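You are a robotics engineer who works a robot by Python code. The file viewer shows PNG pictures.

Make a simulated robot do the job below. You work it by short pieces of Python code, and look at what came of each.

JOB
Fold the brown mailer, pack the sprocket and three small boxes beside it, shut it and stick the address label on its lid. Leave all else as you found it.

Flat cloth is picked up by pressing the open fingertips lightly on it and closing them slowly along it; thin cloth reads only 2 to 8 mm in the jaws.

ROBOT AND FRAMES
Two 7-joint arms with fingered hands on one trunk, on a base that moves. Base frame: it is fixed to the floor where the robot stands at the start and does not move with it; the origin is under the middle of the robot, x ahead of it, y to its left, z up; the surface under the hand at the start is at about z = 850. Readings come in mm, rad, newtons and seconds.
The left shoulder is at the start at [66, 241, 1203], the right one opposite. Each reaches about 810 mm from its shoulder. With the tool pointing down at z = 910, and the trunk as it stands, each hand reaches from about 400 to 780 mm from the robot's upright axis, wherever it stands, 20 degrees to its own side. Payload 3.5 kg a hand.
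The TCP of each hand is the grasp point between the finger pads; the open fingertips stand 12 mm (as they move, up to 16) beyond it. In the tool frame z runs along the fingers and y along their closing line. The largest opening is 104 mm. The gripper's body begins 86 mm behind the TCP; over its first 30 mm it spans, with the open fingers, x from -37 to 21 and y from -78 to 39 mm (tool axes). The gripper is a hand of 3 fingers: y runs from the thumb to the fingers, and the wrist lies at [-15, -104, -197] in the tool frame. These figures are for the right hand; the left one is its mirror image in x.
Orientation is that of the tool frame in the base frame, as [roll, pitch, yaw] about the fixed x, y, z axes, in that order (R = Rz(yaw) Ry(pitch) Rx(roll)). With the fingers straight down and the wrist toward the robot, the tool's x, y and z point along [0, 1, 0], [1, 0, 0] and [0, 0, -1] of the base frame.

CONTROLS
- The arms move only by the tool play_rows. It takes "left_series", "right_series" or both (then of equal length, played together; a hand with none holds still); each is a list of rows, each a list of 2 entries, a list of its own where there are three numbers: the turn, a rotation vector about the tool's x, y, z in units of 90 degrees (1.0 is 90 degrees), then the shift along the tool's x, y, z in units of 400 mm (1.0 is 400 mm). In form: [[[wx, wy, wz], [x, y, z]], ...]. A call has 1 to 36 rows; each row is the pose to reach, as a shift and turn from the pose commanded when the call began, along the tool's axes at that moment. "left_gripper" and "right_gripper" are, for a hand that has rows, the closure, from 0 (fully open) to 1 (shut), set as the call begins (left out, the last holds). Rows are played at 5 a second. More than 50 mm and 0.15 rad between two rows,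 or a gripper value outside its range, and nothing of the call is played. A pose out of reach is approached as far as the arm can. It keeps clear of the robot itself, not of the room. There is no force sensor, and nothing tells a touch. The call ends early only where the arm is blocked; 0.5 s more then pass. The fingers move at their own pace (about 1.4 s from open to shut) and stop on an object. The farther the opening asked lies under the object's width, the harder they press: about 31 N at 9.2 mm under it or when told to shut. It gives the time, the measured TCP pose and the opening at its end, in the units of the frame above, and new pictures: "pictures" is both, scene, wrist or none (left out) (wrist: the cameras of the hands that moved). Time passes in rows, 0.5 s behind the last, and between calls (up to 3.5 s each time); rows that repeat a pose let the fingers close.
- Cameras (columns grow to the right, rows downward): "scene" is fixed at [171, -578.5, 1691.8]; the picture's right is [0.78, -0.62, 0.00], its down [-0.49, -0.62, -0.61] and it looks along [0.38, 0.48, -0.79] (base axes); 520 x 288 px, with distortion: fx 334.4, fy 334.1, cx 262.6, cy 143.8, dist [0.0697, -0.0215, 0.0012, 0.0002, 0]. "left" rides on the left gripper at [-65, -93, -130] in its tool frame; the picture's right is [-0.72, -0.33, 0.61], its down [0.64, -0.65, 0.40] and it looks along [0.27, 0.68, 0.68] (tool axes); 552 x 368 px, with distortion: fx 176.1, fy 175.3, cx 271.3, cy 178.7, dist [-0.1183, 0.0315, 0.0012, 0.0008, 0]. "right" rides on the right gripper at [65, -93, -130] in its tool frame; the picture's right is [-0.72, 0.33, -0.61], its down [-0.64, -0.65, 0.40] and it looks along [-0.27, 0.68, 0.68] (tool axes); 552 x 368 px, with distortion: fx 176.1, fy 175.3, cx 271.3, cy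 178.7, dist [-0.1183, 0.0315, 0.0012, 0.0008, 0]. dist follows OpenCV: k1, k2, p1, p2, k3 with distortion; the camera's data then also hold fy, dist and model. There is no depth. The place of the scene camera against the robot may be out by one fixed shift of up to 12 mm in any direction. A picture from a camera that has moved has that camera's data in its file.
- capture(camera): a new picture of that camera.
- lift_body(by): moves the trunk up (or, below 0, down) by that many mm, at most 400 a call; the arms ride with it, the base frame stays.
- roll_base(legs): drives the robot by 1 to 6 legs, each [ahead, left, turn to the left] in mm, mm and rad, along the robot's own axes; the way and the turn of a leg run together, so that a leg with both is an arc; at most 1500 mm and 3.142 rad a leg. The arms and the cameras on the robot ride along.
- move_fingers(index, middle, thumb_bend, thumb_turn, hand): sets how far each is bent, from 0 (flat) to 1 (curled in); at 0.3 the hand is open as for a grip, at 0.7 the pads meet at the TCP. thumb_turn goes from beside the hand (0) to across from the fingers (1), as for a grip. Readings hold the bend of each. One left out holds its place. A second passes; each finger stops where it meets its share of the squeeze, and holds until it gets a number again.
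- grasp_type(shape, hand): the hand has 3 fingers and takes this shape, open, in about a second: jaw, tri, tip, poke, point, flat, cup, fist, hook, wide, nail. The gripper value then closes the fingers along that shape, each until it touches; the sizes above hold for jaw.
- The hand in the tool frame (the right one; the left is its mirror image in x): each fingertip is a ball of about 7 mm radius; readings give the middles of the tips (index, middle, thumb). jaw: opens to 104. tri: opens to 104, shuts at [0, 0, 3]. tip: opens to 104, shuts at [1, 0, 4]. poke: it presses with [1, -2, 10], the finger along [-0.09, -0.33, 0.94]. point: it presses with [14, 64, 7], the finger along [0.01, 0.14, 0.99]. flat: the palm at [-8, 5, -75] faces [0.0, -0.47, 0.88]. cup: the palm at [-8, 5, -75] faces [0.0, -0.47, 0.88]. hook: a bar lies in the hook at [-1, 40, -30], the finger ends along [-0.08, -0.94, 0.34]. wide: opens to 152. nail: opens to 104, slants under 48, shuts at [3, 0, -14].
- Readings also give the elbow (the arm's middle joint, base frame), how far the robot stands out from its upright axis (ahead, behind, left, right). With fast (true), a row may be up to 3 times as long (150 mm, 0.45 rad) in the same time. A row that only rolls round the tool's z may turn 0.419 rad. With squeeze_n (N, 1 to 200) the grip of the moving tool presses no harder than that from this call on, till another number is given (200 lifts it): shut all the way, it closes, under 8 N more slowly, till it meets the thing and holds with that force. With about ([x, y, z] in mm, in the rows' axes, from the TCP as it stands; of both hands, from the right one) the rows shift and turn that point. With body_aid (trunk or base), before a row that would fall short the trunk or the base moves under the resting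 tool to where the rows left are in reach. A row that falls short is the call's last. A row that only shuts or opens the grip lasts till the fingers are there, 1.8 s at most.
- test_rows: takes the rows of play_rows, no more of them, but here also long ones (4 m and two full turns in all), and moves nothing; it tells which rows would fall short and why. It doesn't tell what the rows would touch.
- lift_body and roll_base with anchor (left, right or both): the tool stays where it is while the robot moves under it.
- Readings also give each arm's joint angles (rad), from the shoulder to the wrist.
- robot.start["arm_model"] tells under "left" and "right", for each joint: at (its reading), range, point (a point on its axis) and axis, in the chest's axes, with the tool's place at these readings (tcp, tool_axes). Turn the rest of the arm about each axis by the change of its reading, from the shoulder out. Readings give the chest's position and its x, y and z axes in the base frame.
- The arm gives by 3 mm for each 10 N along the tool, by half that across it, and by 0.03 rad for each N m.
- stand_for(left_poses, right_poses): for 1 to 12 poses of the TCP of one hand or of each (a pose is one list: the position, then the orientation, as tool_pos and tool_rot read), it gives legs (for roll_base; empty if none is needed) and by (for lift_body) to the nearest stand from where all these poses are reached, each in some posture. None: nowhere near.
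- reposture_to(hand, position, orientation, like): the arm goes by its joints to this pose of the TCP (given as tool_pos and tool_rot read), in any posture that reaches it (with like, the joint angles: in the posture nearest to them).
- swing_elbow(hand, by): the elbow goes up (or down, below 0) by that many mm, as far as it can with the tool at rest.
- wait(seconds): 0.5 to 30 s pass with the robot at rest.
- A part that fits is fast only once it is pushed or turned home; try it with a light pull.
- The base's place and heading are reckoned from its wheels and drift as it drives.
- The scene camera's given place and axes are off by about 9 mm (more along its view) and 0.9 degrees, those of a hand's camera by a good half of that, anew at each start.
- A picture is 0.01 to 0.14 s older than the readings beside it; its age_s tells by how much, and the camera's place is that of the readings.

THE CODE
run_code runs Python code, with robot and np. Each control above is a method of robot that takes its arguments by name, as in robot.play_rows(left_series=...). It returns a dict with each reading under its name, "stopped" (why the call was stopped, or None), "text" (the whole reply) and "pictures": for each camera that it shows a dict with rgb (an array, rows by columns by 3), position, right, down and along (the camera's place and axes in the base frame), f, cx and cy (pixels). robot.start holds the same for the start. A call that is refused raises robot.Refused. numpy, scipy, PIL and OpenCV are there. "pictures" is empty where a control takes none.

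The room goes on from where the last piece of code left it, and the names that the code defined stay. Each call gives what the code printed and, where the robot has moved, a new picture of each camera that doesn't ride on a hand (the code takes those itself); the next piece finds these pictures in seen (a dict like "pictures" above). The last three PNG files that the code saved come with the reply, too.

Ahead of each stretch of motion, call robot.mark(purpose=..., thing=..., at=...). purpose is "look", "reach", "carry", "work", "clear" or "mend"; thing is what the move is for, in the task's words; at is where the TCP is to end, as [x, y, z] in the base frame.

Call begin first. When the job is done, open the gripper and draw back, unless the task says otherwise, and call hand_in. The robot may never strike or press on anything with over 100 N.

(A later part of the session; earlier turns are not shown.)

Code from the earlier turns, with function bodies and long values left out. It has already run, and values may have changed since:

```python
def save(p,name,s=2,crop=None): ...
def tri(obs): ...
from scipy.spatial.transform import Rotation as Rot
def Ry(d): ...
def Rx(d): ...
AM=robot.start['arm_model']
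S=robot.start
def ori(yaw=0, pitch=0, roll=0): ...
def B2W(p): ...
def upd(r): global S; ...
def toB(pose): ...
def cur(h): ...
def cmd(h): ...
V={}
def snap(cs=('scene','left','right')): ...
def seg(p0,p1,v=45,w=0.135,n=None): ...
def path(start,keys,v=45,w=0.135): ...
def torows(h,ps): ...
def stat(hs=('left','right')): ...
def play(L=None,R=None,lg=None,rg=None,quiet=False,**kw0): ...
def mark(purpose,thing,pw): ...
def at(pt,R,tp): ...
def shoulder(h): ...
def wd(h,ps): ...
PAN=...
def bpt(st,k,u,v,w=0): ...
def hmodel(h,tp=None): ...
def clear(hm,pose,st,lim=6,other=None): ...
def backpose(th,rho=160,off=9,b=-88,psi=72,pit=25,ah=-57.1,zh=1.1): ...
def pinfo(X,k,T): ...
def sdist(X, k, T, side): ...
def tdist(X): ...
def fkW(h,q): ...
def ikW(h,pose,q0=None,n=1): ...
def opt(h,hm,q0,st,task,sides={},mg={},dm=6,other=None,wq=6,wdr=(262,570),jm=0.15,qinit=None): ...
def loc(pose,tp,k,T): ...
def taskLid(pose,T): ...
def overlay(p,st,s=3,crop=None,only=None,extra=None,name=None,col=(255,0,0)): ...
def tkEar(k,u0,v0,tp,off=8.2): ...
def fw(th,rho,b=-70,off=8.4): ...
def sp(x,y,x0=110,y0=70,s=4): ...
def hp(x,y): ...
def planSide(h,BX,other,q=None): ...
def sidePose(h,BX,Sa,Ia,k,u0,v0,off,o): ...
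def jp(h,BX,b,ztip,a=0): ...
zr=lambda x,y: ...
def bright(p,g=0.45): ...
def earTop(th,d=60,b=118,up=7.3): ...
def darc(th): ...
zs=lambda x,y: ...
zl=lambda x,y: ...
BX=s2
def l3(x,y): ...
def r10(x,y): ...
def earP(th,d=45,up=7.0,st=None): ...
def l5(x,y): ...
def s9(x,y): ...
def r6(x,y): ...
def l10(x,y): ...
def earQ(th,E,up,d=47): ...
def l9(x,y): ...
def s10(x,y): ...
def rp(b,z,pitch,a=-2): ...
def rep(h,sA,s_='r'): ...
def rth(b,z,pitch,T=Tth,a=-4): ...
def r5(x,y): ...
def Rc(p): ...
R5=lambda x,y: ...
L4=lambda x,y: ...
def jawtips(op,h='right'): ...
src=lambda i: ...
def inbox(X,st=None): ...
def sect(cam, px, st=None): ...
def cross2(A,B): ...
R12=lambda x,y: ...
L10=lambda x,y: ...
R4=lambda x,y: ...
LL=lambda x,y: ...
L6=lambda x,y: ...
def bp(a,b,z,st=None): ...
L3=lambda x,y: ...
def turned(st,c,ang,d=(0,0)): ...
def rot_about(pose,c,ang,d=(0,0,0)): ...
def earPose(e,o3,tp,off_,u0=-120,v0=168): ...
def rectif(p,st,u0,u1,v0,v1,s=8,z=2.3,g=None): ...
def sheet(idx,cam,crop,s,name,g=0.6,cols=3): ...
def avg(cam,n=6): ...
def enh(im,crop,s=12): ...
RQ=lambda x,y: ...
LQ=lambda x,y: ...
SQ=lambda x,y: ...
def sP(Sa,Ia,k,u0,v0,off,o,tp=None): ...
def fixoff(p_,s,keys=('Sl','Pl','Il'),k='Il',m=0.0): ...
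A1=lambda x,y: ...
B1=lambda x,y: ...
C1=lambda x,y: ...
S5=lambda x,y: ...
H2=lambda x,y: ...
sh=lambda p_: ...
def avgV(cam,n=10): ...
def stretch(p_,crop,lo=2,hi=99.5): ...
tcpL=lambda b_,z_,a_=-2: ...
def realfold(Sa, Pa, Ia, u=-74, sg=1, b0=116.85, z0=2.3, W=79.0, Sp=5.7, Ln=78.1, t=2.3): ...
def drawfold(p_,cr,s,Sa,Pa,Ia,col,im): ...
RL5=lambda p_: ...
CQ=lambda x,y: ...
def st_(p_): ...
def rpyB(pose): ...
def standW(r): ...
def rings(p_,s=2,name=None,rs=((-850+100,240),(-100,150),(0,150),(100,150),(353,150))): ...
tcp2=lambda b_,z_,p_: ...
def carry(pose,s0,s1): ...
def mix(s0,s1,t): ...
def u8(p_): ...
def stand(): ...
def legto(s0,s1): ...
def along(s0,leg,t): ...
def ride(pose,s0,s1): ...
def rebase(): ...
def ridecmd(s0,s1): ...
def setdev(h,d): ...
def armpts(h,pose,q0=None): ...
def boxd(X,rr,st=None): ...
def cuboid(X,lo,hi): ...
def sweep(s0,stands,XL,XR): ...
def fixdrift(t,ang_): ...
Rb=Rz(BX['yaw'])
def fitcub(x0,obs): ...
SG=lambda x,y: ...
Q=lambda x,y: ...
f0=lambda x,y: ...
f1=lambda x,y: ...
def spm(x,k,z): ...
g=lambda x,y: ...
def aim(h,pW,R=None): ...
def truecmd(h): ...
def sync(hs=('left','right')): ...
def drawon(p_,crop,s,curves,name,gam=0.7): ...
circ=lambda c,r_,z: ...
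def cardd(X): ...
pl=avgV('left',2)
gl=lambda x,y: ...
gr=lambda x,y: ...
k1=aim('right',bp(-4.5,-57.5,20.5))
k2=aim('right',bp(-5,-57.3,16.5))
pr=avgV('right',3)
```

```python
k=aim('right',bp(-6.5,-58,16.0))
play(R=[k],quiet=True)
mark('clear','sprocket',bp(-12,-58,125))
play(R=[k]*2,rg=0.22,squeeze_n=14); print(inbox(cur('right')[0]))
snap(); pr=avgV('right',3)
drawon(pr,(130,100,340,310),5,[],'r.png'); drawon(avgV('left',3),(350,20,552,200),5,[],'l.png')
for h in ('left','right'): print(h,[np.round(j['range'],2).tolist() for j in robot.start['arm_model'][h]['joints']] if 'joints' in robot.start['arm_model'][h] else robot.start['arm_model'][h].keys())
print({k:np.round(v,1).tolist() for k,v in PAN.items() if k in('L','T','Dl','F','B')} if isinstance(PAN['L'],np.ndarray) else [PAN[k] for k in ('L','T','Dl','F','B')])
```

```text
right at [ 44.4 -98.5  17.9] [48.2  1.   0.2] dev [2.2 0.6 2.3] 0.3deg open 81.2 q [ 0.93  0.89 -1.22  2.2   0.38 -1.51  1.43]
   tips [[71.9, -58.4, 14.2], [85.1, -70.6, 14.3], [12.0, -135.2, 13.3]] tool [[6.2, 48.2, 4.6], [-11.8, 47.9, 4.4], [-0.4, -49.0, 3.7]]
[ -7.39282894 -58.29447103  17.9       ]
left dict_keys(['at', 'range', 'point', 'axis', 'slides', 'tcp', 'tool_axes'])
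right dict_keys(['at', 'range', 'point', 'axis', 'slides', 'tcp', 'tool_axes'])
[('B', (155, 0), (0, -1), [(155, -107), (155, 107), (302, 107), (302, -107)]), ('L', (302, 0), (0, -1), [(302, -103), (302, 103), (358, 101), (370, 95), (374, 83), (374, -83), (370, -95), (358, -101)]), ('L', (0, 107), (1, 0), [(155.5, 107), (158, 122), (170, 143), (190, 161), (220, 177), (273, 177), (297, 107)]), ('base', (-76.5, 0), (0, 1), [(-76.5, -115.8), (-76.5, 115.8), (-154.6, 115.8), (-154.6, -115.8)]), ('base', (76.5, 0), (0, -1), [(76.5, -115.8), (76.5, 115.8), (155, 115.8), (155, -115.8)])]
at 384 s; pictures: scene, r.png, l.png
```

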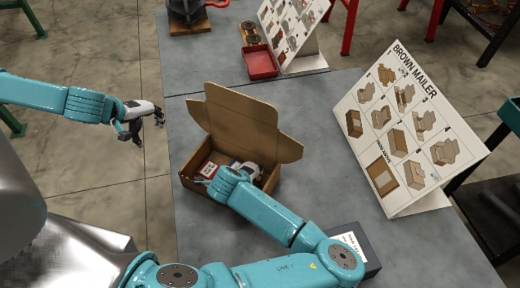

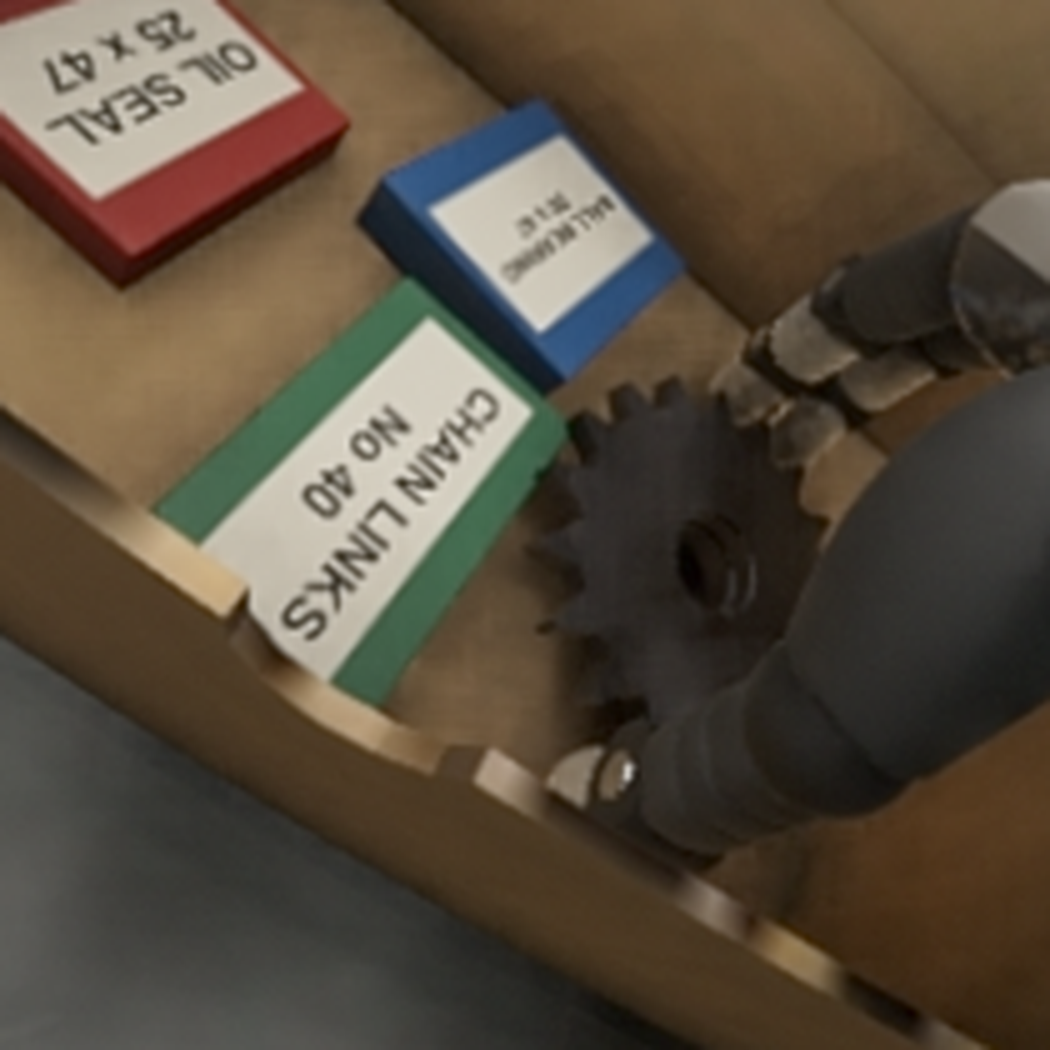

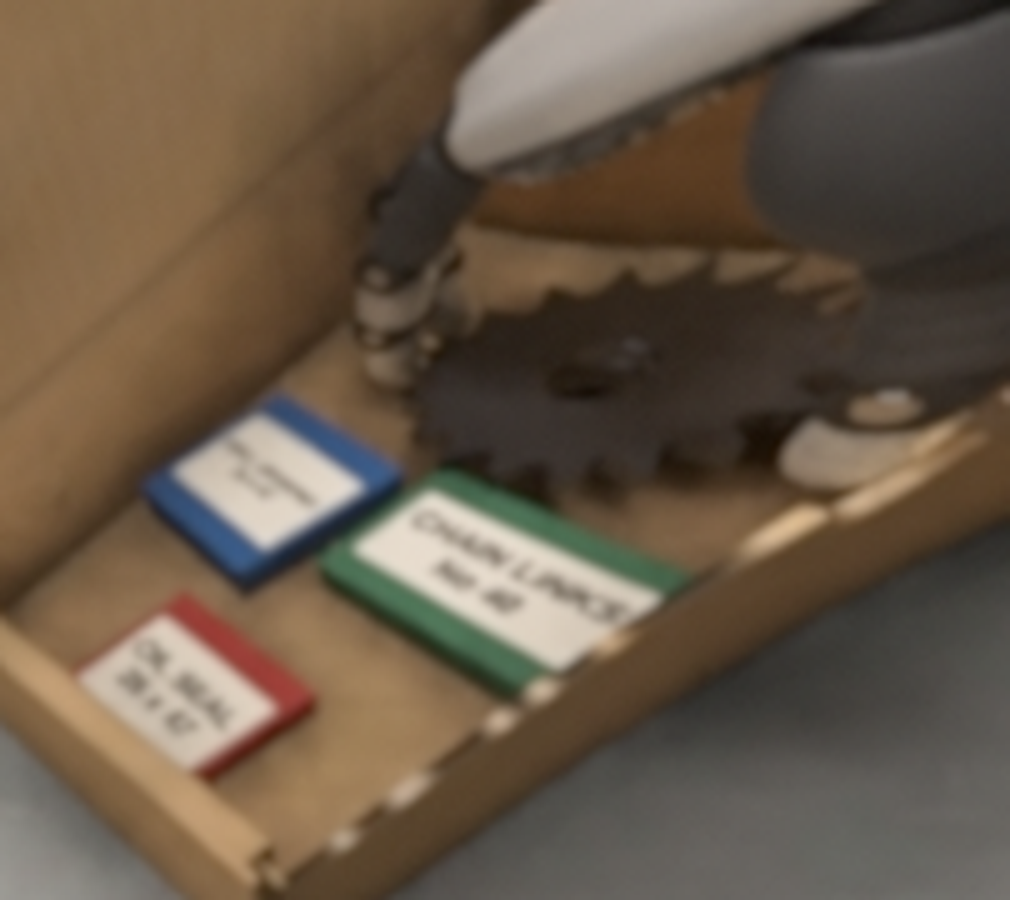

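```python
print(np.round(AM['left']['range'],2).tolist()); print(np.round(AM['right']['range'],2).tolist())
sync(); stat()
def stl(L=0,T=0,D=0,Dl=None,Dr=None):
    s=dict(BX); s.update(L=L,T=T,Dl=D if Dl is None else Dl,Dr=D if Dr is None else Dr); return s
def Rflap(h,psi,tilt=0):
    s=1 if h=='left' else -1; c_,s_=np.cos(np.radians(psi)),np.sin(np.radians(psi))
    y=np.array([c_,s*s_,0]); z=np.array([s_,-s*c_,0]); return Rb@Ry(tilt)@np.c_[np.cross(y,z),y,z]
def flappose(h,th_,L,psi,u=252,d=50,tilt=0):
    R_=Rflap(h,psi,tilt); s=1 if h=='left' else -1
    return at(bpt(stl(L,0,th_),'Dl' if s>0 else 'Dr',u,s*(107+d)),R_,[s*2.5,0,3.5])
def tuckpose(h,th_,L,pitch,v=0,d=50,yaw=0):
    s=1 if h=='left' else -1
    return at(bpt(stl(L,th_,0),'T',302+d,v),Rb@ori(yaw,pitch),[s*2.5,0,3.5])
def ikseq(h,ps,q0=None):
    q=np.array(S[h+'_joint angles'] if q0 is None else q0); out=[]
    for p in ps:
        e,q,el=ikW(h,p,q); out.append(q); print('  ',h,inbox(p[0]).round(),'e %.3f'%e,q.round(2),'wd',wd(h,[p]),'elbow',inbox(B2W(el)).round())
    return out
for h in ('left','right'):
    print('tuck',h); qs=ikseq(h,[tuckpose(h,t,0,p) for t,p in ((0,30),(0,55),(25,62),(60,72),(105,85))])
    print('flap',h); ikseq(h,[flappose(h,t,L,ps_) for t,L,ps_ in ((0,0,50),(30,0,55),(60,0,60),(93,0,62),(93,42,62))],qs[1])
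```

```text
[[-1.15, 2.97], [-0.4, 2.57], [-2.57, 2.57], [0.03, 2.51], [-2.86, 2.86], [-2.01, 2.01], [-3.0, 3.0]]
[[-1.15, 2.97], [-0.4, 2.57], [-2.57, 2.57], [0.03, 2.51], [-2.86, 2.86], [-2.01, 2.01], [-3.0, 3.0]]
left at [-186.2   56.3  147.4] [48.   0.7 -0.2] dev [-1.4 -1.7 -1.3] 0.1deg open 61.9 q [ 1.68  0.57 -1.59  2.11  0.9  -1.41  1.39]
   tips [[-156.8, 80.6, 144.4], [-167.8, 92.0, 143.4], [-213.0, 26.7, 143.3]] tool [[-5.6, 37.7, 3.5], [10.2, 38.8, 4.4], [0.1, -40.0, 3.6]]
right at [ 44.4 -98.5  17.9] [48.2  1.   0.2] dev [2.  0.7 1.3] 0.3deg open 81.2 q [ 0.93  0.89 -1.22  2.2   0.38 -1.51  1.43]
   tips [[71.9, -58.4, 14.2], [85.1, -70.6, 14.3], [12.0, -135.2, 13.3]] tool [[6.2, 48.2, 4.6], [-11.8, 47.9, 4.4], [-0.4, -49.0, 3.7]]
tuck left
   left [ 70.  -2. 280.] e 0.000 [ 1.85 -0.18 -1.57  1.47  0.55 -1.45  1.53] wd [469] elbow [-183.  285.  398.]
   left [ 69.  -3. 279.] e 0.000 [ 1.81 -0.2  -1.83  1.61  0.07 -1.58  1.85] wd [444] elbow [-181.  281.  381.]
   left [ 48.  -3. 273.] e 0.000 [ 1.79 -0.22 -1.91  1.67 -0.06 -1.71  1.92] wd [432] elbow [-181.  274.  372.]
   left [ 26.  -3. 252.] e 0.001 [ 1.73 -0.29 -2.07  1.66 -0.24 -1.87  2.02] wd [434] elbow [-183.  257.  349.]
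   left [ 21.  -2. 213.] e 0.000 [ 1.58 -0.39 -2.29  1.43 -0.44 -1.98  2.14] wd [476] elbow [-193.  230.  302.]
flap left
   left [ 71. 159. 179.] e 0.000 [ 0.87  0.4  -1.25  1.84 -0.66 -1.01  2.99] wd [398] elbow [-304.  438.  148.]
   left [ 46. 152. 179.] e 0.000 [ 0.81  0.36 -1.26  1.91 -0.72 -1.18  2.95] wd [382] elbow [-311.  423.  134.]
   left [ 27. 134. 178.] e 0.000 [ 0.77  0.26 -1.29  1.92 -0.81 -1.34  2.9 ] wd [381] elbow [-312.  393.  120.]
   left [ 20. 106. 178.] e 0.000 [ 0.75  0.15 -1.32  1.86 -0.86 -1.41  2.88] wd [393] elbow [-307.  361.  114.]
   left [-31. 106. 119.] e 0.000 [ 0.59  0.21 -1.41  1.86 -1.05 -1.42  2.99] wd [393] elbow [-353.  368.   88.]
tuck right
   right [ 70.   2. 280.] e 0.000 [ 1.41  0.65 -1.08  2.23  0.33 -1.86  1.27] wd [307] elbow [-105. -272.  294.]
   right [ 69.   2. 279.] e 0.000 [ 1.32  0.71 -1.37  2.34 -0.31 -1.79  1.4 ] wd [280] elbow [-119. -288.  268.]
   right [ 48.   2. 273.] e 0.000 [ 1.27  0.7  -1.48  2.38 -0.55 -1.84  1.42] wd [269] elbow [-123. -287.  254.]
   right [ 26.   2. 252.] e 0.001 [ 1.2   0.69 -1.65  2.34 -0.9  -1.87  1.48] wd [280] elbow [-132. -285.  231.]
   right [ 21.   3. 213.] e 0.000 [ 1.1   0.65 -1.79  2.1  -1.25 -1.88  1.64] wd [338] elbow [-144. -278.  204.]
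flap right
   right [  71. -159.  179.] e 0.000 [-0.13  0.85 -0.15  2.24 -0.68 -0.74  2.97] wd [305] elbow [-358. -390.  153.]
   right [  46. -152.  179.] e 0.000 [-0.17  0.77 -0.19  2.34 -0.76 -0.89  2.91] wd [281] elbow [-374. -375.  136.]
   right [  27. -134.  178.] e 0.000 [-0.13  0.65 -0.3   2.39 -0.87 -1.03  2.82] wd [268] elbow [-381. -345.  111.]
   right [  20. -106.  178.] e 0.000 [-0.07  0.54 -0.41  2.38 -0.96 -1.11  2.74] wd [269] elbow [-377. -313.   90.]
   right [ -31. -106.  119.] e 0.001 [-0.31  0.49 -0.43  2.31 -1.28 -1.01  2.99] wd [287] elbow [-443. -312.   97.]
at 384 s; pictures: scene
```

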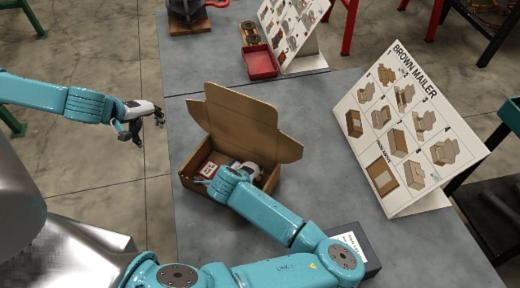

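```python
def Rflap(h,psi,kap=0,el=0):
    s=1 if h=='left' else -1; c_,s_=np.cos(np.radians(psi)),np.sin(np.radians(psi))
    y=-np.array([c_,s*s_,0]); z=np.array([s_,-s*c_,0]); k_=np.radians(kap); z=z*np.cos(k_)-np.array([0,0,1])*np.sin(k_)
    R_=np.c_[np.cross(y,z),y,z]
    return Rb@R_@Rx(-el)
def flappose(h,th_,L,psi,u=252,d=50,kap=0,el=0):
    R_=Rflap(h,psi,kap,el); s=1 if h=='left' else -1
    return at(bpt(stl(L,0,th_),'Dl' if s>0 else 'Dr',u,s*(107+d)),R_,[s*1.2,0,3.5])
for h in ('left','right'):
  for kap in (0,20):
    print('flap',h,kap); ps=[flappose(h,t,L,ps_,kap=kap) for t,L,ps_ in ((0,0,50),(30,0,60),(60,0,72),(93,0,85),(93,42,85))]
    p0=cur(h); q=np.array(S[h+'_joint angles'])
    for p in seg((p0[0]+[0,0,130 if h=='right' else 0],p0[1]),ps[0],n=10): q=ikW(h,p,q)[1]
    ikseq(h,ps,q)
for h,v,yaw in (('left',45,-20),('left',60,-30),('right',-30,10),('right',-50,25)):
    print('tuck',h,v,yaw); ikseq(h,[tuckpose(h,t,0,p,v=v,yaw=yaw) for t,p in ((0,50),(25,55),(60,62),(105,75))])
```

```text
flap left 0
   left [ 71. 159. 175.] e 0.000 [ 0.9   0.33 -0.69  1.27 -0.98  1.05  0.21] wd [500] elbow [-284.  431.  162.]
   left [ 45. 152. 175.] e 0.000 [ 0.77  0.44 -0.73  1.62 -1.13  0.72  0.38] wd [442] elbow [-325.  453.  142.]
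   left [ 27. 133. 175.] e 0.000 [ 0.81  0.56 -1.01  1.87 -1.6   0.23  0.92] wd [390] elbow [-334.  481.  157.]
   left [ 20. 105. 175.] e 0.001 [ 0.45  0.21 -0.71  1.99 -2.56  0.51  1.43] wd [364] elbow [-378.  372.   78.]
   left [-31. 105. 115.] e 0.000 [ 0.26  0.3  -0.76  2.03 -2.6   0.34  1.37] wd [355] elbow [-439.  386.   66.]
flap left 20
   left [ 71. 159. 177.] e 0.000 [ 1.59  0.52 -1.72  1.32 -0.21  0.75  0.18] wd [494] elbow [-240.  485.  321.]
   left [ 45. 152. 176.] e 0.001 [ 1.61  0.64 -1.77  1.66 -0.23  0.36  0.26] wd [435] elbow [-262.  512.  327.]
   left [ 27. 133. 176.] e 0.000 [ 1.68  0.63 -1.87  1.91 -0.23 -0.1   0.35] wd [383] elbow [-260.  511.  340.]
   left [ 20. 105. 176.] e 0.000 [ 1.72  0.48 -1.94  2.03 -0.14 -0.58  0.39] wd [355] elbow [-232.  476.  351.]
   left [-31. 105. 117.] e 0.001 [ 1.52  0.51 -1.97  2.13 -0.34 -0.71  0.37] wd [331] elbow [-245.  484.  294.]
flap right 0
   right [  71. -159.  175.] e 0.000 [ 1.44  1.4  -1.82  1.57 -2.85 -1.03  2.54] wd [450] elbow [-247. -435.  327.]
   right [  45. -152.  175.] e 0.000 [ 1.39  1.53 -1.82  1.87 -2.67 -0.76  2.31] wd [391] elbow [-285. -452.  336.]
   right [  27. -133.  175.] e 0.000 [ 1.36  1.58 -1.87  2.15 -2.12 -0.53  1.72] wd [328] elbow [-300. -457.  339.]
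   right [  20. -105.  175.] e 0.000 [ 1.33  1.48 -1.91  2.35 -1.25 -0.66  0.8 ] wd [277] elbow [-273. -447.  326.]
   right [ -31. -105.  115.] e 0.001 [ 1.16  1.41 -2.05  2.33 -1.46 -0.89  0.8 ] wd [284] elbow [-265. -440.  305.]
flap right 20
   right [  71. -159.  177.] e 0.000 [ 1.06  1.43 -1.17  1.65 -0.29  0.92  0.15] wd [437] elbow [-259. -440.  322.]
   right [  45. -152.  176.] e 0.000 [ 0.98  1.58 -1.18  1.94 -0.15  0.59  0.07] wd [376] elbow [-294. -455.  347.]
   right [  27. -133.  176.] e 0.001 [ 1.05  1.64 -1.32  2.21  0.14  0.17 -0.19] wd [311] elbow [-310. -460.  357.]
   right [  20. -105.  176.] e 0.000 [ 1.42  1.55 -1.72  2.43 -0.27 -0.35  0.25] wd [258] elbow [-289. -453.  341.]
   right [ -31. -105.  117.] e 0.000 [ 1.24  1.54 -1.88  2.47 -0.86 -0.52  0.61] wd [246] elbow [-292. -454.  331.]
tuck left 45 -20
   left [ 68.  44. 279.] e 0.000 [ 1.64  0.22 -1.61  1.87 -0.03 -1.09  1.58] wd [392] elbow [-196.  404.  336.]
   left [ 47.  44. 274.] e 0.000 [ 1.58  0.24 -1.63  1.95 -0.2  -1.17  1.63] wd [373] elbow [-200.  410.  317.]
   left [ 25.  44. 252.] e 0.000 [ 1.47  0.25 -1.7   2.   -0.48 -1.24  1.71] wd [362] elbow [-208.  411.  282.]
   left [ 20.  44. 214.] e 0.000 [ 1.29  0.22 -1.81  1.84 -0.96 -1.27  1.92] wd [398] elbow [-223.  401.  229.]
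tuck left 60 -30
   left [ 68.  59. 279.] e 0.000 [ 1.56  0.36 -1.51  1.87  0.   -0.78  1.44] wd [390] elbow [-215.  442.  315.]
   left [ 47.  59. 274.] e 0.000 [ 1.45  0.38 -1.48  1.97 -0.19 -0.83  1.49] wd [370] elbow [-225.  449.  285.]
   left [ 25.  59. 252.] e 0.000 [ 1.26  0.41 -1.47  2.02 -0.51 -0.83  1.57] wd [358] elbow [-245.  451.  235.]
   left [ 20.  60. 214.] e 0.000 [ 0.96  0.37 -1.39  1.86 -1.2  -0.72  1.93] wd [394] elbow [-285.  432.  162.]
tuck right -30 10
   right [ 69. -28. 279.] e 0.000 [ 1.2   0.96 -1.15  2.44 -0.1  -1.45  1.35] wd [255] elbow [-160. -355.  272.]
   right [ 47. -28. 274.] e 0.006 [ 1.13  0.96 -1.21  2.5  -0.3  -1.49  1.39] wd [236] elbow [-168. -357.  258.]
   right [ 25. -28. 252.] e 0.020 [ 0.98  0.95 -1.31  2.5  -0.66 -1.48  1.47] wd [231] elbow [-184. -358.  231.]
   right [ 21. -28. 214.] e 0.000 [ 0.82  0.93 -1.43  2.33 -1.16 -1.45  1.69] wd [283] elbow [-205. -358.  201.]
tuck right -50 25
   right [ 68. -49. 279.] e 0.000 [ 1.1   1.25 -1.04  2.42  0.01 -0.89  1.39] wd [261] elbow [-221. -416.  300.]
   right [ 47. -49. 274.] e 0.000 [ 0.98  1.28 -1.03  2.49 -0.25 -0.92  1.53] wd [241] elbow [-234. -422.  294.]
   right [ 25. -49. 252.] e 0.010 [ 0.78  1.28 -1.07  2.5  -0.68 -0.96  1.74] wd [234] elbow [-247. -425.  275.]
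   right [ 20. -49. 214.] e 0.000 [ 0.56  1.17 -1.13  2.32 -1.3  -1.04  2.05] wd [285] elbow [-257. -412.  232.]
at 384 s; pictures: none, as the robot has not moved
```

```python
def Rflap(h,psi,tw=0,kap=0):
    s=1 if h=='left' else -1; c_,s_=np.cos(np.radians(psi)),np.sin(np.radians(psi))
    y=np.array([c_,s*s_,0]); z=np.array([s_,-s*c_,0]); k_=np.radians(kap); z=z*np.cos(k_)-np.array([0,0,1])*np.sin(k_)
    R_=np.c_[np.cross(y,z),y,z]; e_=np.radians(tw); y2=y*np.cos(e_)+np.array([0,0,1])*np.sin(e_); y2-=z*(y2@z); y2/=np.linalg.norm(y2)
    return Rb@np.c_[np.cross(y2,z),y2,z]
def flappose(h,th_,L,psi,u=252,d=50,tw=0,kap=0):
    R_=Rflap(h,psi,tw,kap); s=1 if h=='left' else -1
    return at(bpt(stl(L,0,th_),'Dl' if s>0 else 'Dr',u,s*(107+d)),R_,[s*1.2,0,3.5])
seqF=((0,0,52,16),(30,0,56,6),(60,0,60,3),(93,0,64,8),(93,20,64,8),(93,42,64,8))
for tw,kap in ((0,15),(12,12),(20,12)):
    print('tw,kap',tw,kap)
    for h in ('left','right'):
        o='right' if h=='left' else 'left'; q=np.array({'left':[.87,.4,-1.25,1.84,-.66,-1,2.6],'right':[0,.85,-.15,2.24,-.68,-.74,2.6]}[h])
        for t,L,ps_,op in seqF:
            p=flappose(h,t,L,ps_,tw=tw,kap=kap); e,q,el=ikW(h,p,q)
            c=clear(hmodel(h,jawtips(op,h)),p,stl(L,58,t),lim=15,other=(hmodel(o,jawtips(op,o)),flappose(o,t,L,ps_,tw=tw,kap=kap)))
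            print('  ',h,t,L,'e %.3f'%e,q.round(2),wd(h,[p]),inbox(B2W(el)).round(),c)
```

```text
tw,kap 0 15
   left 0 0 e 0.000 [ 0.89  0.35 -1.14  1.92 -0.34 -1.18  2.56] [380] [-293.  426.  150.] {'idx-Dl': 4, 'idxTip-Dl': 3, 'mid-Dl': 1, 'midTip-Dl': 0, 'thb-Dl': 6, 'thbTip-Dl': 1}
   left 30 0 e 0.000 [ 0.84  0.31 -1.16  2.   -0.43 -1.33  2.56] [363] [-299.  412.  138.] {'idx-Dl': 4, 'idxTip-Dl': 2, 'mid-Dl': 3, 'midTip-Dl': 0, 'thb-Dl': 6, 'thbTip-Dl': 1}
   left 60 0 e 0.000 [ 0.81  0.22 -1.2   2.01 -0.53 -1.48  2.56] [361] [-298.  385.  127.] {'idx-Dl': 4, 'idxTip-Dl': 0, 'mid-Dl': 4, 'midTip-Dl': 0, 'thb-Dl': 4, 'thbTip-Dl': 1}
   left 93 0 e 0.000 [ 0.8   0.09 -1.25  1.93 -0.62 -1.59  2.57] [378] [-291.  345.  123.] {'idx-Dl': 4, 'idxTip-Dl': 0, 'mid-Dl': 6, 'midTip-Dl': 2, 'thb-Dl': 2, 'thbTip-Dl': 2}
   left 93 20 e 0.000 [ 0.73  0.13 -1.31  1.98 -0.7  -1.62  2.6 ] [366] [-311.  352.  109.] {'idx-Dl': 4, 'idxTip-Dl': 0, 'mid-Dl': 7, 'midTip-Dl': 2, 'thb-Dl': 2, 'thbTip-Dl': 2}
   left 93 42 e 0.000 [ 0.66  0.16 -1.38  1.97 -0.78 -1.6   2.68] [370] [-332.  359.   97.] {'idx-Dl': 4, 'idxTip-Dl': 0, 'mid-Dl': 7, 'midTip-Dl': 3, 'thb-Dl': 3, 'thbTip-Dl': 2}
   right 0 0 e 0.000 [-0.03  0.93 -0.14  2.36 -0.26 -1.    2.56] [276] [-333. -400.  169.] {'idx-Dr': 4, 'idxTip-Dr': 3, 'mid-Dr': 1, 'midTip-Dr': 0, 'thb-Dr': 6, 'thbTip-Dr': 1}
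   right 30 0 e 0.000 [-0.06  0.86 -0.18  2.45 -0.37 -1.15  2.54] [251] [-344. -387.  151.] {'idx-Dr': 4, 'idxTip-Dr': 2, 'mid-Dr': 3, 'midTip-Dr': 0, 'thb-Dr': 6, 'thbTip-Dr': 1}
   right 60 0 e 0.004 [ 0.    0.75 -0.32  2.5  -0.51 -1.31  2.5 ] [237] [-341. -360.  126.] {'idx-Dr': 4, 'idxTip-Dr': 0, 'mid-Dr': 4, 'midTip-Dr': 0, 'thb-Dr': 4, 'thbTip-Dr': 1}
   right 93 0 e 0.000 [ 0.11  0.6  -0.48  2.5  -0.66 -1.45  2.42] [240] [-329. -316.   97.] {'idx-Dr': 4, 'idxTip-Dr': 0, 'mid-Dr': 6, 'midTip-Dr': 2, 'thb-Dr': 2, 'thbTip-Dr': 2}
   right 93 20 e 0.011 [ 0.    0.64 -0.56  2.5  -0.8  -1.44  2.54] [234] [-354. -330.  102.] {'idx-Dr': 4, 'idxTip-Dr': 0, 'mid-Dr': 7, 'midTip-Dr': 2, 'thb-Dr': 2, 'thbTip-Dr': 2}
   right 93 42 e 0.000 [-0.12  0.65 -0.6   2.46 -0.93 -1.39  2.66] [248] [-383. -339.  106.] {'idx-Dr': 4, 'idxTip-Dr': 0, 'mid-Dr': 7, 'midTip-Dr': 3, 'thb-Dr': 3, 'thbTip-Dr': 2}
tw,kap 12 12
   left 0 0 e 0.000 [ 0.87  0.39 -1.2   1.88 -0.56 -1.05  2.6 ] [388] [-301.  436.  149.] {'idx-Dl': 3, 'idxTip-Dl': 3, 'mid-Dl': 3, 'midTip-Dl': 2, 'thb-Dl': 7, 'thbTip-Dl': 2}
   left 30 0 e 0.000 [ 0.82  0.36 -1.22  1.96 -0.63 -1.21  2.57] [372] [-309.  424.  136.] {'idx-Dl': 3, 'idxTip-Dl': 1, 'mid-Dl': 5, 'midTip-Dl': 2, 'thb-Dl': 6, 'thbTip-Dl': 2}
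   left 60 0 e 0.000 [ 0.78  0.27 -1.26  1.97 -0.71 -1.35  2.54] [369] [-309.  397.  123.] {'idx-Dl': 2, 'idxTip-Dl': -1, 'mid-Dl': 6, 'midTip-Dl': 2, 'thb-Dl': 4, 'thbTip-Dl': 1}
   left 93 0 e 0.000 [ 0.76  0.14 -1.29  1.9  -0.8  -1.46  2.52] [384] [-303.  357.  116.] {'idx-Dl': 2, 'idxTip-Dl': -1, 'mid-Dl': 7, 'midTip-Dl': 3, 'thb-Dl': 2, 'thbTip-Dl': 2}
   left 93 20 e 0.000 [ 0.7   0.17 -1.35  1.95 -0.88 -1.49  2.56] [375] [-323.  363.  103.] {'idx-Dl': 2, 'idxTip-Dl': -2, 'mid-Dl': 7, 'midTip-Dl': 3, 'thb-Dl': 2, 'thbTip-Dl': 2}
   left 93 42 e 0.000 [ 0.63  0.2  -1.41  1.92 -0.97 -1.49  2.65] [381] [-343.  368.   93.] {'idx-Dl': 2, 'idxTip-Dl': -2, 'mid-Dl': 8, 'midTip-Dl': 4, 'thb-Dl': 1, 'thbTip-Dl': 2}
   right 0 0 e 0.000 [-0.11  0.89 -0.13  2.29 -0.55 -0.83  2.6 ] [292] [-350. -396.  161.] {'idx-Dr': 3, 'idxTip-Dr': 3, 'mid-Dr': 3, 'midTip-Dr': 2, 'thb-Dr': 7, 'thbTip-Dr': 2}
   right 30 0 e 0.000 [-0.15  0.82 -0.17  2.39 -0.63 -0.95  2.56] [268] [-365. -384.  146.] {'idx-Dr': 3, 'idxTip-Dr': 1, 'mid-Dr': 5, 'midTip-Dr': 2, 'thb-Dr': 6, 'thbTip-Dr': 2}
   right 60 0 e 0.000 [-0.11  0.71 -0.28  2.44 -0.74 -1.09  2.47] [253] [-370. -358.  121.] {'idx-Dr': 2, 'idxTip-Dr': -1, 'mid-Dr': 6, 'midTip-Dr': 2, 'thb-Dr': 4, 'thbTip-Dr': 1}
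   right 93 0 e 0.000 [-0.02  0.56 -0.42  2.44 -0.86 -1.21  2.38] [255] [-363. -315.   92.] {'idx-Dr': 2, 'idxTip-Dr': -1, 'mid-Dr': 7, 'midTip-Dr': 3, 'thb-Dr': 2, 'thbTip-Dr': 2}
   right 93 20 e 0.000 [-0.15  0.56 -0.45  2.45 -1.01 -1.18  2.48] [253] [-397. -322.   95.] {'idx-Dr': 2, 'idxTip-Dr': -2, 'mid-Dr': 7, 'midTip-Dr': 3, 'thb-Dr': 2, 'thbTip-Dr': 2}
   right 93 42 e 0.000 [-0.26  0.55 -0.48  2.38 -1.17 -1.13  2.63] [270] [-425. -324.  100.] {'idx-Dr': 2, 'idxTip-Dr': -2, 'mid-Dr': 8, 'midTip-Dr': 4, 'thb-Dr': 1, 'thbTip-Dr': 2}
tw,kap 20 12
   left 0 0 e 0.001 [ 0.88  0.41 -1.24  1.86 -0.67 -1.    2.6 ] [394] [-303.  442.  152.] {'idx-Dl': 2, 'idxTip-Dl': 2, 'mid-Dl': 4, 'midTip-Dl': 3, 'thb-Dl': 7, 'thbTip-Dl': 2}
   left 30 0 e 0.000 [ 0.83  0.38 -1.26  1.94 -0.72 -1.15  2.55] [377] [-310.  431.  139.] {'idx-Dl': 1, 'idxTip-Dl': 0, 'mid-Dl': 6, 'midTip-Dl': 3, 'thb-Dl': 6, 'thbTip-Dl': 2}
   left 60 0 e 0.000 [ 0.79  0.3  -1.29  1.95 -0.8  -1.29  2.5 ] [373] [-311.  405.  125.] {'idx-Dl': 1, 'idxTip-Dl': -2, 'mid-Dl': 7, 'midTip-Dl': 3, 'thb-Dl': 4, 'thbTip-Dl': 1}
   left 93 0 e 0.000 [ 0.77  0.17 -1.31  1.89 -0.87 -1.41  2.47] [387] [-305.  366.  116.] {'idx-Dl': 1, 'idxTip-Dl': -3, 'mid-Dl': 8, 'midTip-Dl': 4, 'thb-Dl': 1, 'thbTip-Dl': 1}
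   left 93 20 e 0.000 [ 0.7   0.2  -1.37  1.93 -0.95 -1.44  2.51] [378] [-325.  371.  104.] {'idx-Dl': 1, 'idxTip-Dl': -3, 'mid-Dl': 8, 'midTip-Dl': 4, 'thb-Dl': 1, 'thbTip-Dl': 1}
   left 93 42 e 0.000 [ 0.63  0.22 -1.43  1.89 -1.04 -1.44  2.6 ] [386] [-345.  375.   94.] {'idx-Dl': 1, 'idxTip-Dl': -3, 'mid-Dl': 8, 'midTip-Dl': 4, 'thb-Dl': 1, 'thbTip-Dl': 1}
   right 0 0 e 0.000 [-0.14  0.88 -0.13  2.26 -0.7  -0.74  2.61] [302] [-356. -395.  159.] {'idx-Dr': 2, 'idxTip-Dr': 2, 'mid-Dr': 4, 'midTip-Dr': 3, 'thb-Dr': 7, 'thbTip-Dr': 2}
   right 30 0 e 0.000 [-0.18  0.82 -0.16  2.35 -0.77 -0.87  2.55] [278] [-372. -385.  146.] {'idx-Dr': 1, 'idxTip-Dr': 0, 'mid-Dr': 6, 'midTip-Dr': 3, 'thb-Dr': 6, 'thbTip-Dr': 2}
   right 60 0 e 0.000 [-0.15  0.71 -0.26  2.41 -0.85 -1.    2.46] [262] [-378. -361.  123.] {'idx-Dr': 1, 'idxTip-Dr': -2, 'mid-Dr': 7, 'midTip-Dr': 3, 'thb-Dr': 4, 'thbTip-Dr': 1}
   right 93 0 e 0.000 [-0.06  0.57 -0.4   2.41 -0.96 -1.11  2.35] [262] [-372. -320.   94.] {'idx-Dr': 1, 'idxTip-Dr': -3, 'mid-Dr': 8, 'midTip-Dr': 4, 'thb-Dr': 1, 'thbTip-Dr': 1}
   right 93 20 e 0.000 [-0.19  0.56 -0.43  2.41 -1.11 -1.09  2.45] [261] [-406. -325.   98.] {'idx-Dr': 1, 'idxTip-Dr': -3, 'mid-Dr': 8, 'midTip-Dr': 4, 'thb-Dr': 1, 'thbTip-Dr': 1}
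   right 93 42 e 0.000 [-0.29  0.55 -0.46  2.34 -1.28 -1.05  2.61] [280] [-433. -326.  103.] {'idx-Dr': 1, 'idxTip-Dr': -3, 'mid-Dr': 8, 'midTip-Dr': 4, 'thb-Dr': 1, 'thbTip-Dr': 1}
at 384 s; pictures: none, as the robot has not moved
```

```python
def pose6(p):
    pb,Rb_=toB(p); return [float(x) for x in pb]+[float(x) for x in Rot.from_matrix(Rb_).as_euler('xyz')]
for z in (560,620,700,780):
    kw={'left_series':torows('left',[(bp(-100,250,300),Rb@ori(0,40)),(bp(150,312,z),Rb@ori(0,60))])}
    print(z,robot.test_rows(**kw)['text'][:400].split('\n')[0])
print([k for k in S.keys()]); print({k:S[k] for k in S if 'chest' in k or 'trunk' in k or 'body' in k})
print(robot.start['text'][:1800])
```

```text
560 left hand would fall short: row 1, 2 (row 1: joint 4 at its end (1 is at the shoulder); short by 67.0 mm and 0.279 rad; another posture of the arm reaches the last pose; with body_aid the robot looks for a place from which the rows are in reach)
620 left hand would fall short: row 1, 2 (row 1: joint 4 at its end (1 is at the shoulder); short by 67.0 mm and 0.279 rad; another posture of the arm reaches the last pose; with body_aid the robot looks for a place from which the rows are in reach)
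700 left hand would fall short: row 1, 2 (row 1: joint 4 at its end (1 is at the shoulder); short by 67.0 mm and 0.279 rad; another posture of the arm reaches the last pose; with body_aid the robot looks for a place from which the rows are in reach)
780 left hand would fall short: row 1, 2 (row 1: joint 4 at its end (1 is at the shoulder); short by 67.0 mm and 0.279 rad; the last pose is in reach with the trunk moved by 150.0 mm; with body_aid the robot looks for a place from which the rows are in reach)
['stopped', 'text', 'clock', 'left_tool_pos', 'left_tool_rot', 'left_opening', 'left_shape', 'left_bend', 'left_fingertips', 'left_joint angles', 'left_elbow', 'right_tool_pos', 'right_tool_rot', 'right_opening', 'right_shape', 'right_bend', 'right_fingertips', 'right_joint angles', 'right_elbow', 'trunk travel left (down, up)', 'robot x, y, heading', 'stands out', 'chest position', 'chest axes', 'pictures', 'arm_model', "left joints allow a turn about the tool's z of", "right joints allow a turn about the tool's z of", 'right hand out of reach, approached as far as the arm can', 'stopped in row 5 (right hand)', 'taken']
{'trunk travel left (down, up)': [-301.0, 453.0], 'chest position': [-11.1, -240.7, 1207.0], 'chest axes': [[0.8045, 0.5803, -0.1267], [-0.585, 0.811, 0.0], [0.1028, 0.0741, 0.9919]]}
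clock: 0.0
left_tool_pos: [536.5, -11.9, 1226.1]
left_tool_rot: [3.141, 0.001, 1.571]
left_opening: 103.7
left_shape: jaw
left_bend: [0.3, 0.3, 0.3, 0.97]
left_fingertips: [[-5.9, 58.3, 2.9], [11.3, 58.8, 4.7], [0.0, -58.9, 2.6]]
left_joint angles: [1.784, -0.028, -0.876, 1.351, 0.785, -2.011, 0.986]
left_elbow: [363.1, 211.8, 1249.5]
right_tool_pos: [329.5, -407.5, 1087.7]
right_tool_rot: [-3.141, 0.003, 1.572]
right_opening: 103.6
right_shape: jaw
right_bend: [0.3, 0.3, 0.3, 0.97]
right_fingertips: [[5.7, 57.1, 3.0], [-10.9, 58.8, 3.8], [0.2, -57.4, 2.2]]
right_joint angles: [-0.199, 1.122, 1.004, 2.438, 1.398, -1.747, 0.475]
right_elbow: [45.2, -523.0, 1095.3]
trunk travel left (down, up): [-300.0, 454.0]
robot x, y, heading: [-1.2, -2.3, 0.003]
stands out: [613.0, 240.0, 304.0, 593.0]
chest position: [46.6, 0.5, 1206.8]
chest axes: [[0.9919, 0.0, -0.1273], [0.0, 1.0, 0.0], [0.1273, 0.0, 0.9919]]
at 384 s; pictures: scene
```

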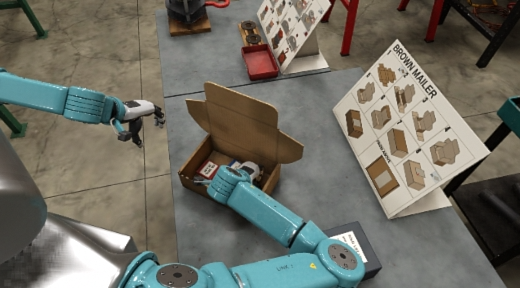

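```python
def ikz(h,p,q,dz):
    e,q,el=ikW(h,(p[0]-[0,0,dz],p[1]),q); return e,q,inbox(B2W(el))+[0,0,dz],wd(h,[(p[0]-[0,0,dz],p[1])])[0]
for dz in (90,140):
    print('dz',dz)
    for h in ('left','right'):
        q=np.array({'left':[.87,.4,-1.25,1.84,-.66,-1,2.6],'right':[0,.85,-.15,2.24,-.68,-.74,2.6]}[h])
        for t,L,ps_,op in seqF:
            e,q,el,w_=ikz(h,flappose(h,t,L,ps_,tw=8,kap=14),q,dz); print('  flap',h,t,L,'e %.3f'%e,q.round(2),w_,el.round())
    q=np.array(S['left_joint angles'])
    for t,p in ((0,50),(25,55),(60,62),(105,75)):
        e,q,el,w_=ikz('left',tuckpose('left',t,0,p,v=30,yaw=-10),q,dz); print('  tuck',t,'e %.3f'%e,q.round(2),w_,el.round())
    for h in ('left','right'):
        q=np.array(S[h+'_joint angles'])
        for pos,pt in (((-45,0,170),0),((-60,0,115),28),((-72,0,75),35)):
            e,q,el,w_=ikz(h,(bp(*pos),Rb@ori(0,pt)),q,dz); print('  ins',h,pos,'e %.3f'%e,q.round(2),w_,el.round())
```

```text
dz 90
  flap left 0 0 e 0.000 [ 0.76  0.35 -1.24  1.69 -0.71 -0.95  2.78] 428 [-322.  420.  214.]
  flap left 30 0 e 0.000 [ 0.7   0.33 -1.25  1.76 -0.76 -1.1   2.75] 414 [-334.  410.  202.]
  flap left 60 0 e 0.000 [ 0.65  0.25 -1.27  1.77 -0.83 -1.23  2.72] 411 [-339.  385.  190.]
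  flap left 93 0 e 0.000 [ 0.63  0.13 -1.29  1.7  -0.9  -1.34  2.71] 426 [-336.  347.  183.]
  flap left 93 20 e 0.000 [ 0.56  0.16 -1.34  1.73 -0.97 -1.36  2.76] 421 [-356.  352.  173.]
  flap left 93 42 e 0.000 [ 0.5   0.17 -1.39  1.66 -1.05 -1.36  2.87] 433 [-374.  353.  166.]
  flap right 0 0 e 0.000 [-0.15  0.72 -0.19  2.09 -0.75 -0.67  2.71] 342 [-375. -364.  216.]
  flap right 30 0 e 0.000 [-0.2   0.65 -0.21  2.17 -0.83 -0.78  2.68] 322 [-396. -350.  205.]
  flap right 60 0 e 0.000 [-0.21  0.55 -0.28  2.22 -0.92 -0.89  2.63] 311 [-409. -325.  188.]
  flap right 93 0 e 0.000 [-0.16  0.42 -0.37  2.21 -1.02 -0.99  2.56] 312 [-410. -287.  168.]
  flap right 93 20 e 0.000 [-0.26  0.4  -0.39  2.2  -1.17 -0.97  2.68] 316 [-440. -289.  174.]
  flap right 93 42 e 0.000 [-0.33  0.38 -0.41  2.1  -1.33 -0.94  2.85] 338 [-459. -286.  178.]
  tuck 0 e 0.000 [ 1.53  0.04 -1.8   1.72 -0.2  -1.33  1.77] 423 [-188.  350.  387.]
  tuck 25 e 0.000 [ 1.49  0.04 -1.85  1.77 -0.34 -1.43  1.81] 412 [-191.  351.  374.]
  tuck 60 e 0.000 [ 1.41  0.02 -1.96  1.76 -0.56 -1.53  1.89] 414 [-198.  345.  348.]
  tuck 105 e 0.000 [ 1.26 -0.05 -2.1   1.51 -0.88 -1.61  2.08] 463 [-214.  322.  304.]
  ins left (-45, 0, 170) e 0.000 [ 1.54 -0.16 -1.68  1.59  0.77 -1.49  1.61] 448 [-183.  292.  395.]
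  ins left (-60, 0, 115) e 0.000 [ 1.42 -0.24 -2.07  1.7   0.16 -1.66  2.04] 427 [-196.  267.  351.]
  ins left (-72, 0, 75) e 0.001 [ 1.3  -0.3  -2.24  1.59  0.   -1.72  2.15] 448 [-212.  249.  319.]
  ins right (-45, 0, 170) e 0.000 [ 1.05  0.68 -1.19  2.31  0.48 -1.86  1.49] 288 [-145. -287.  300.]
  ins right (-60, 0, 115) e 0.000 [ 0.87  0.66 -1.63  2.31 -0.42 -1.85  1.67] 288 [-180. -287.  254.]
  ins right (-72, 0, 75) e 0.001 [ 0.78  0.61 -1.76  2.15 -0.67 -1.84  1.78] 327 [-198. -280.  232.]
dz 140
  flap left 0 0 e 0.000 [ 0.7   0.31 -1.25  1.53 -0.87 -0.87  2.93] 459 [-332.  405.  251.]
  flap left 30 0 e 0.000 [ 0.64  0.29 -1.26  1.6  -0.9  -1.01  2.89] 445 [-346.  397.  240.]
  flap left 60 0 e 0.000 [ 0.59  0.22 -1.27  1.61 -0.95 -1.14  2.86] 443 [-353.  374.  229.]
  flap left 93 0 e 0.000 [ 0.56  0.1  -1.29  1.54 -1.01 -1.24  2.85] 456 [-352.  337.  223.]
  flap left 93 20 e 0.000 [ 0.5   0.13 -1.33  1.55 -1.08 -1.27  2.91] 455 [-371.  341.  215.]
  flap left 93 42 e 0.000 [ 0.39  0.12 -1.29  1.46 -1.22 -1.21  2.99] 470 [-400.  330.  204.]
  flap right 0 0 e 0.000 [-0.15  0.59 -0.18  1.92 -0.97 -0.53  2.83] 379 [-390. -334.  243.]
  flap right 30 0 e 0.000 [-0.22  0.52 -0.19  2.   -1.03 -0.63  2.8 ] 362 [-414. -320.  236.]
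  flap right 60 0 e 0.000 [-0.24  0.42 -0.24  2.05 -1.11 -0.73  2.76] 352 [-429. -296.  225.]
  flap right 93 0 e 0.000 [-0.21  0.31 -0.31  2.04 -1.2  -0.83  2.71] 353 [-432. -260.  211.]
  flap right 93 20 e 0.000 [-0.29  0.29 -0.33  2.01 -1.35 -0.82  2.85] 360 [-458. -261.  217.]
  flap right 93 42 e 0.016 [-0.37  0.14 -0.23  1.92 -1.57 -0.67  2.99] 384 [-491. -225.  218.]
  tuck 0 e 0.000 [ 1.42  0.02 -1.85  1.63 -0.32 -1.3   1.82] 440 [-195.  344.  404.]
  tuck 25 e 0.000 [ 1.38  0.02 -1.9   1.67 -0.46 -1.39  1.87] 432 [-201.  345.  390.]
  tuck 60 e 0.000 [ 1.29  0.01 -2.    1.64 -0.67 -1.49  1.95] 439 [-211.  338.  364.]
  tuck 105 e 0.000 [ 1.13 -0.08 -2.12  1.32 -0.97 -1.57  2.17] 494 [-233.  308.  321.]
  ins left (-45, 0, 170) e 0.000 [ 1.44 -0.17 -1.75  1.53  0.67 -1.42  1.62] 460 [-190.  288.  415.]
  ins left (-60, 0, 115) e 0.000 [ 1.28 -0.24 -2.13  1.56  0.05 -1.59  2.05] 453 [-212.  264.  364.]
  ins left (-72, 0, 75) e 0.001 [ 1.15 -0.3  -2.28  1.41 -0.11 -1.63  2.16] 480 [-234.  246.  331.]
  ins right (-45, 0, 170) e 0.000 [ 0.95  0.69 -1.26  2.24  0.35 -1.75  1.5 ] 305 [-160. -293.  332.]
  ins right (-60, 0, 115) e 0.000 [ 0.76  0.64 -1.63  2.16 -0.52 -1.73  1.73] 326 [-202. -288.  284.]
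  ins right (-72, 0, 75) e 0.001 [ 0.67  0.58 -1.72  1.97 -0.74 -1.72  1.86] 369 [-221. -277.  263.]
at 384 s; pictures: none, as the robot has not moved
```

```python
mark('clear','sprocket',cur('right')[0]+[0,0,105])
r=upd(robot.lift_body(by=105)); print(r['stopped']); sync(); stat()
print(S['chest position'],S['chest axes'],shoulder('left').round(),shoulder('right').round(),inbox(cur('right')[0]))
snap(); pr=avgV('right',3); pl=avgV('left',3)
overlay(u8(pr),BX,2,name='r.png'); overlay(u8(pl),BX,2,name='l.png'); save(V['scene'],'s.png',5,crop=(130,60,400,260))
```

```text
None
left at [-185.5   58.9  251.7] [47.9  0.4 -0.3] dev [-0.7  1.  -2. ] 0.3deg open 61.9 q [ 1.2   0.47 -1.12  2.    0.71 -1.64  1.05]
   tips [[-156.0, 83.1, 248.5], [-167.0, 94.5, 247.5], [-212.4, 29.3, 247.8]] tool [[-5.6, 37.7, 3.5], [10.2, 38.8, 4.4], [0.1, -40.0, 3.6]]
right at [ 42.5 -98.5 120.7] [48.2  0.9  0.2] dev [-0.3  0.9 -0.6] 0.3deg open 80.7 q [ 0.51  0.67 -0.74  2.11  0.25 -1.58  1.06]
   tips [[70.0, -58.3, 116.9], [83.3, -70.6, 117.0], [9.9, -134.3, 117.1]] tool [[6.2, 48.2, 4.6], [-11.8, 47.9, 4.4], [0.4, -48.5, 2.8]]
[-30.2, -254.7, 1311.1] [[0.8096, 0.584, -0.0591], [-0.585, 0.811, 0.0001], [0.048, 0.0345, 0.9983]] [-555. -229.  460.] [-138. -469.  460.] [ -8.62638209 -56.87730956 120.7       ]
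at 386 s; pictures: scene, r.png, l.png, s.png
```

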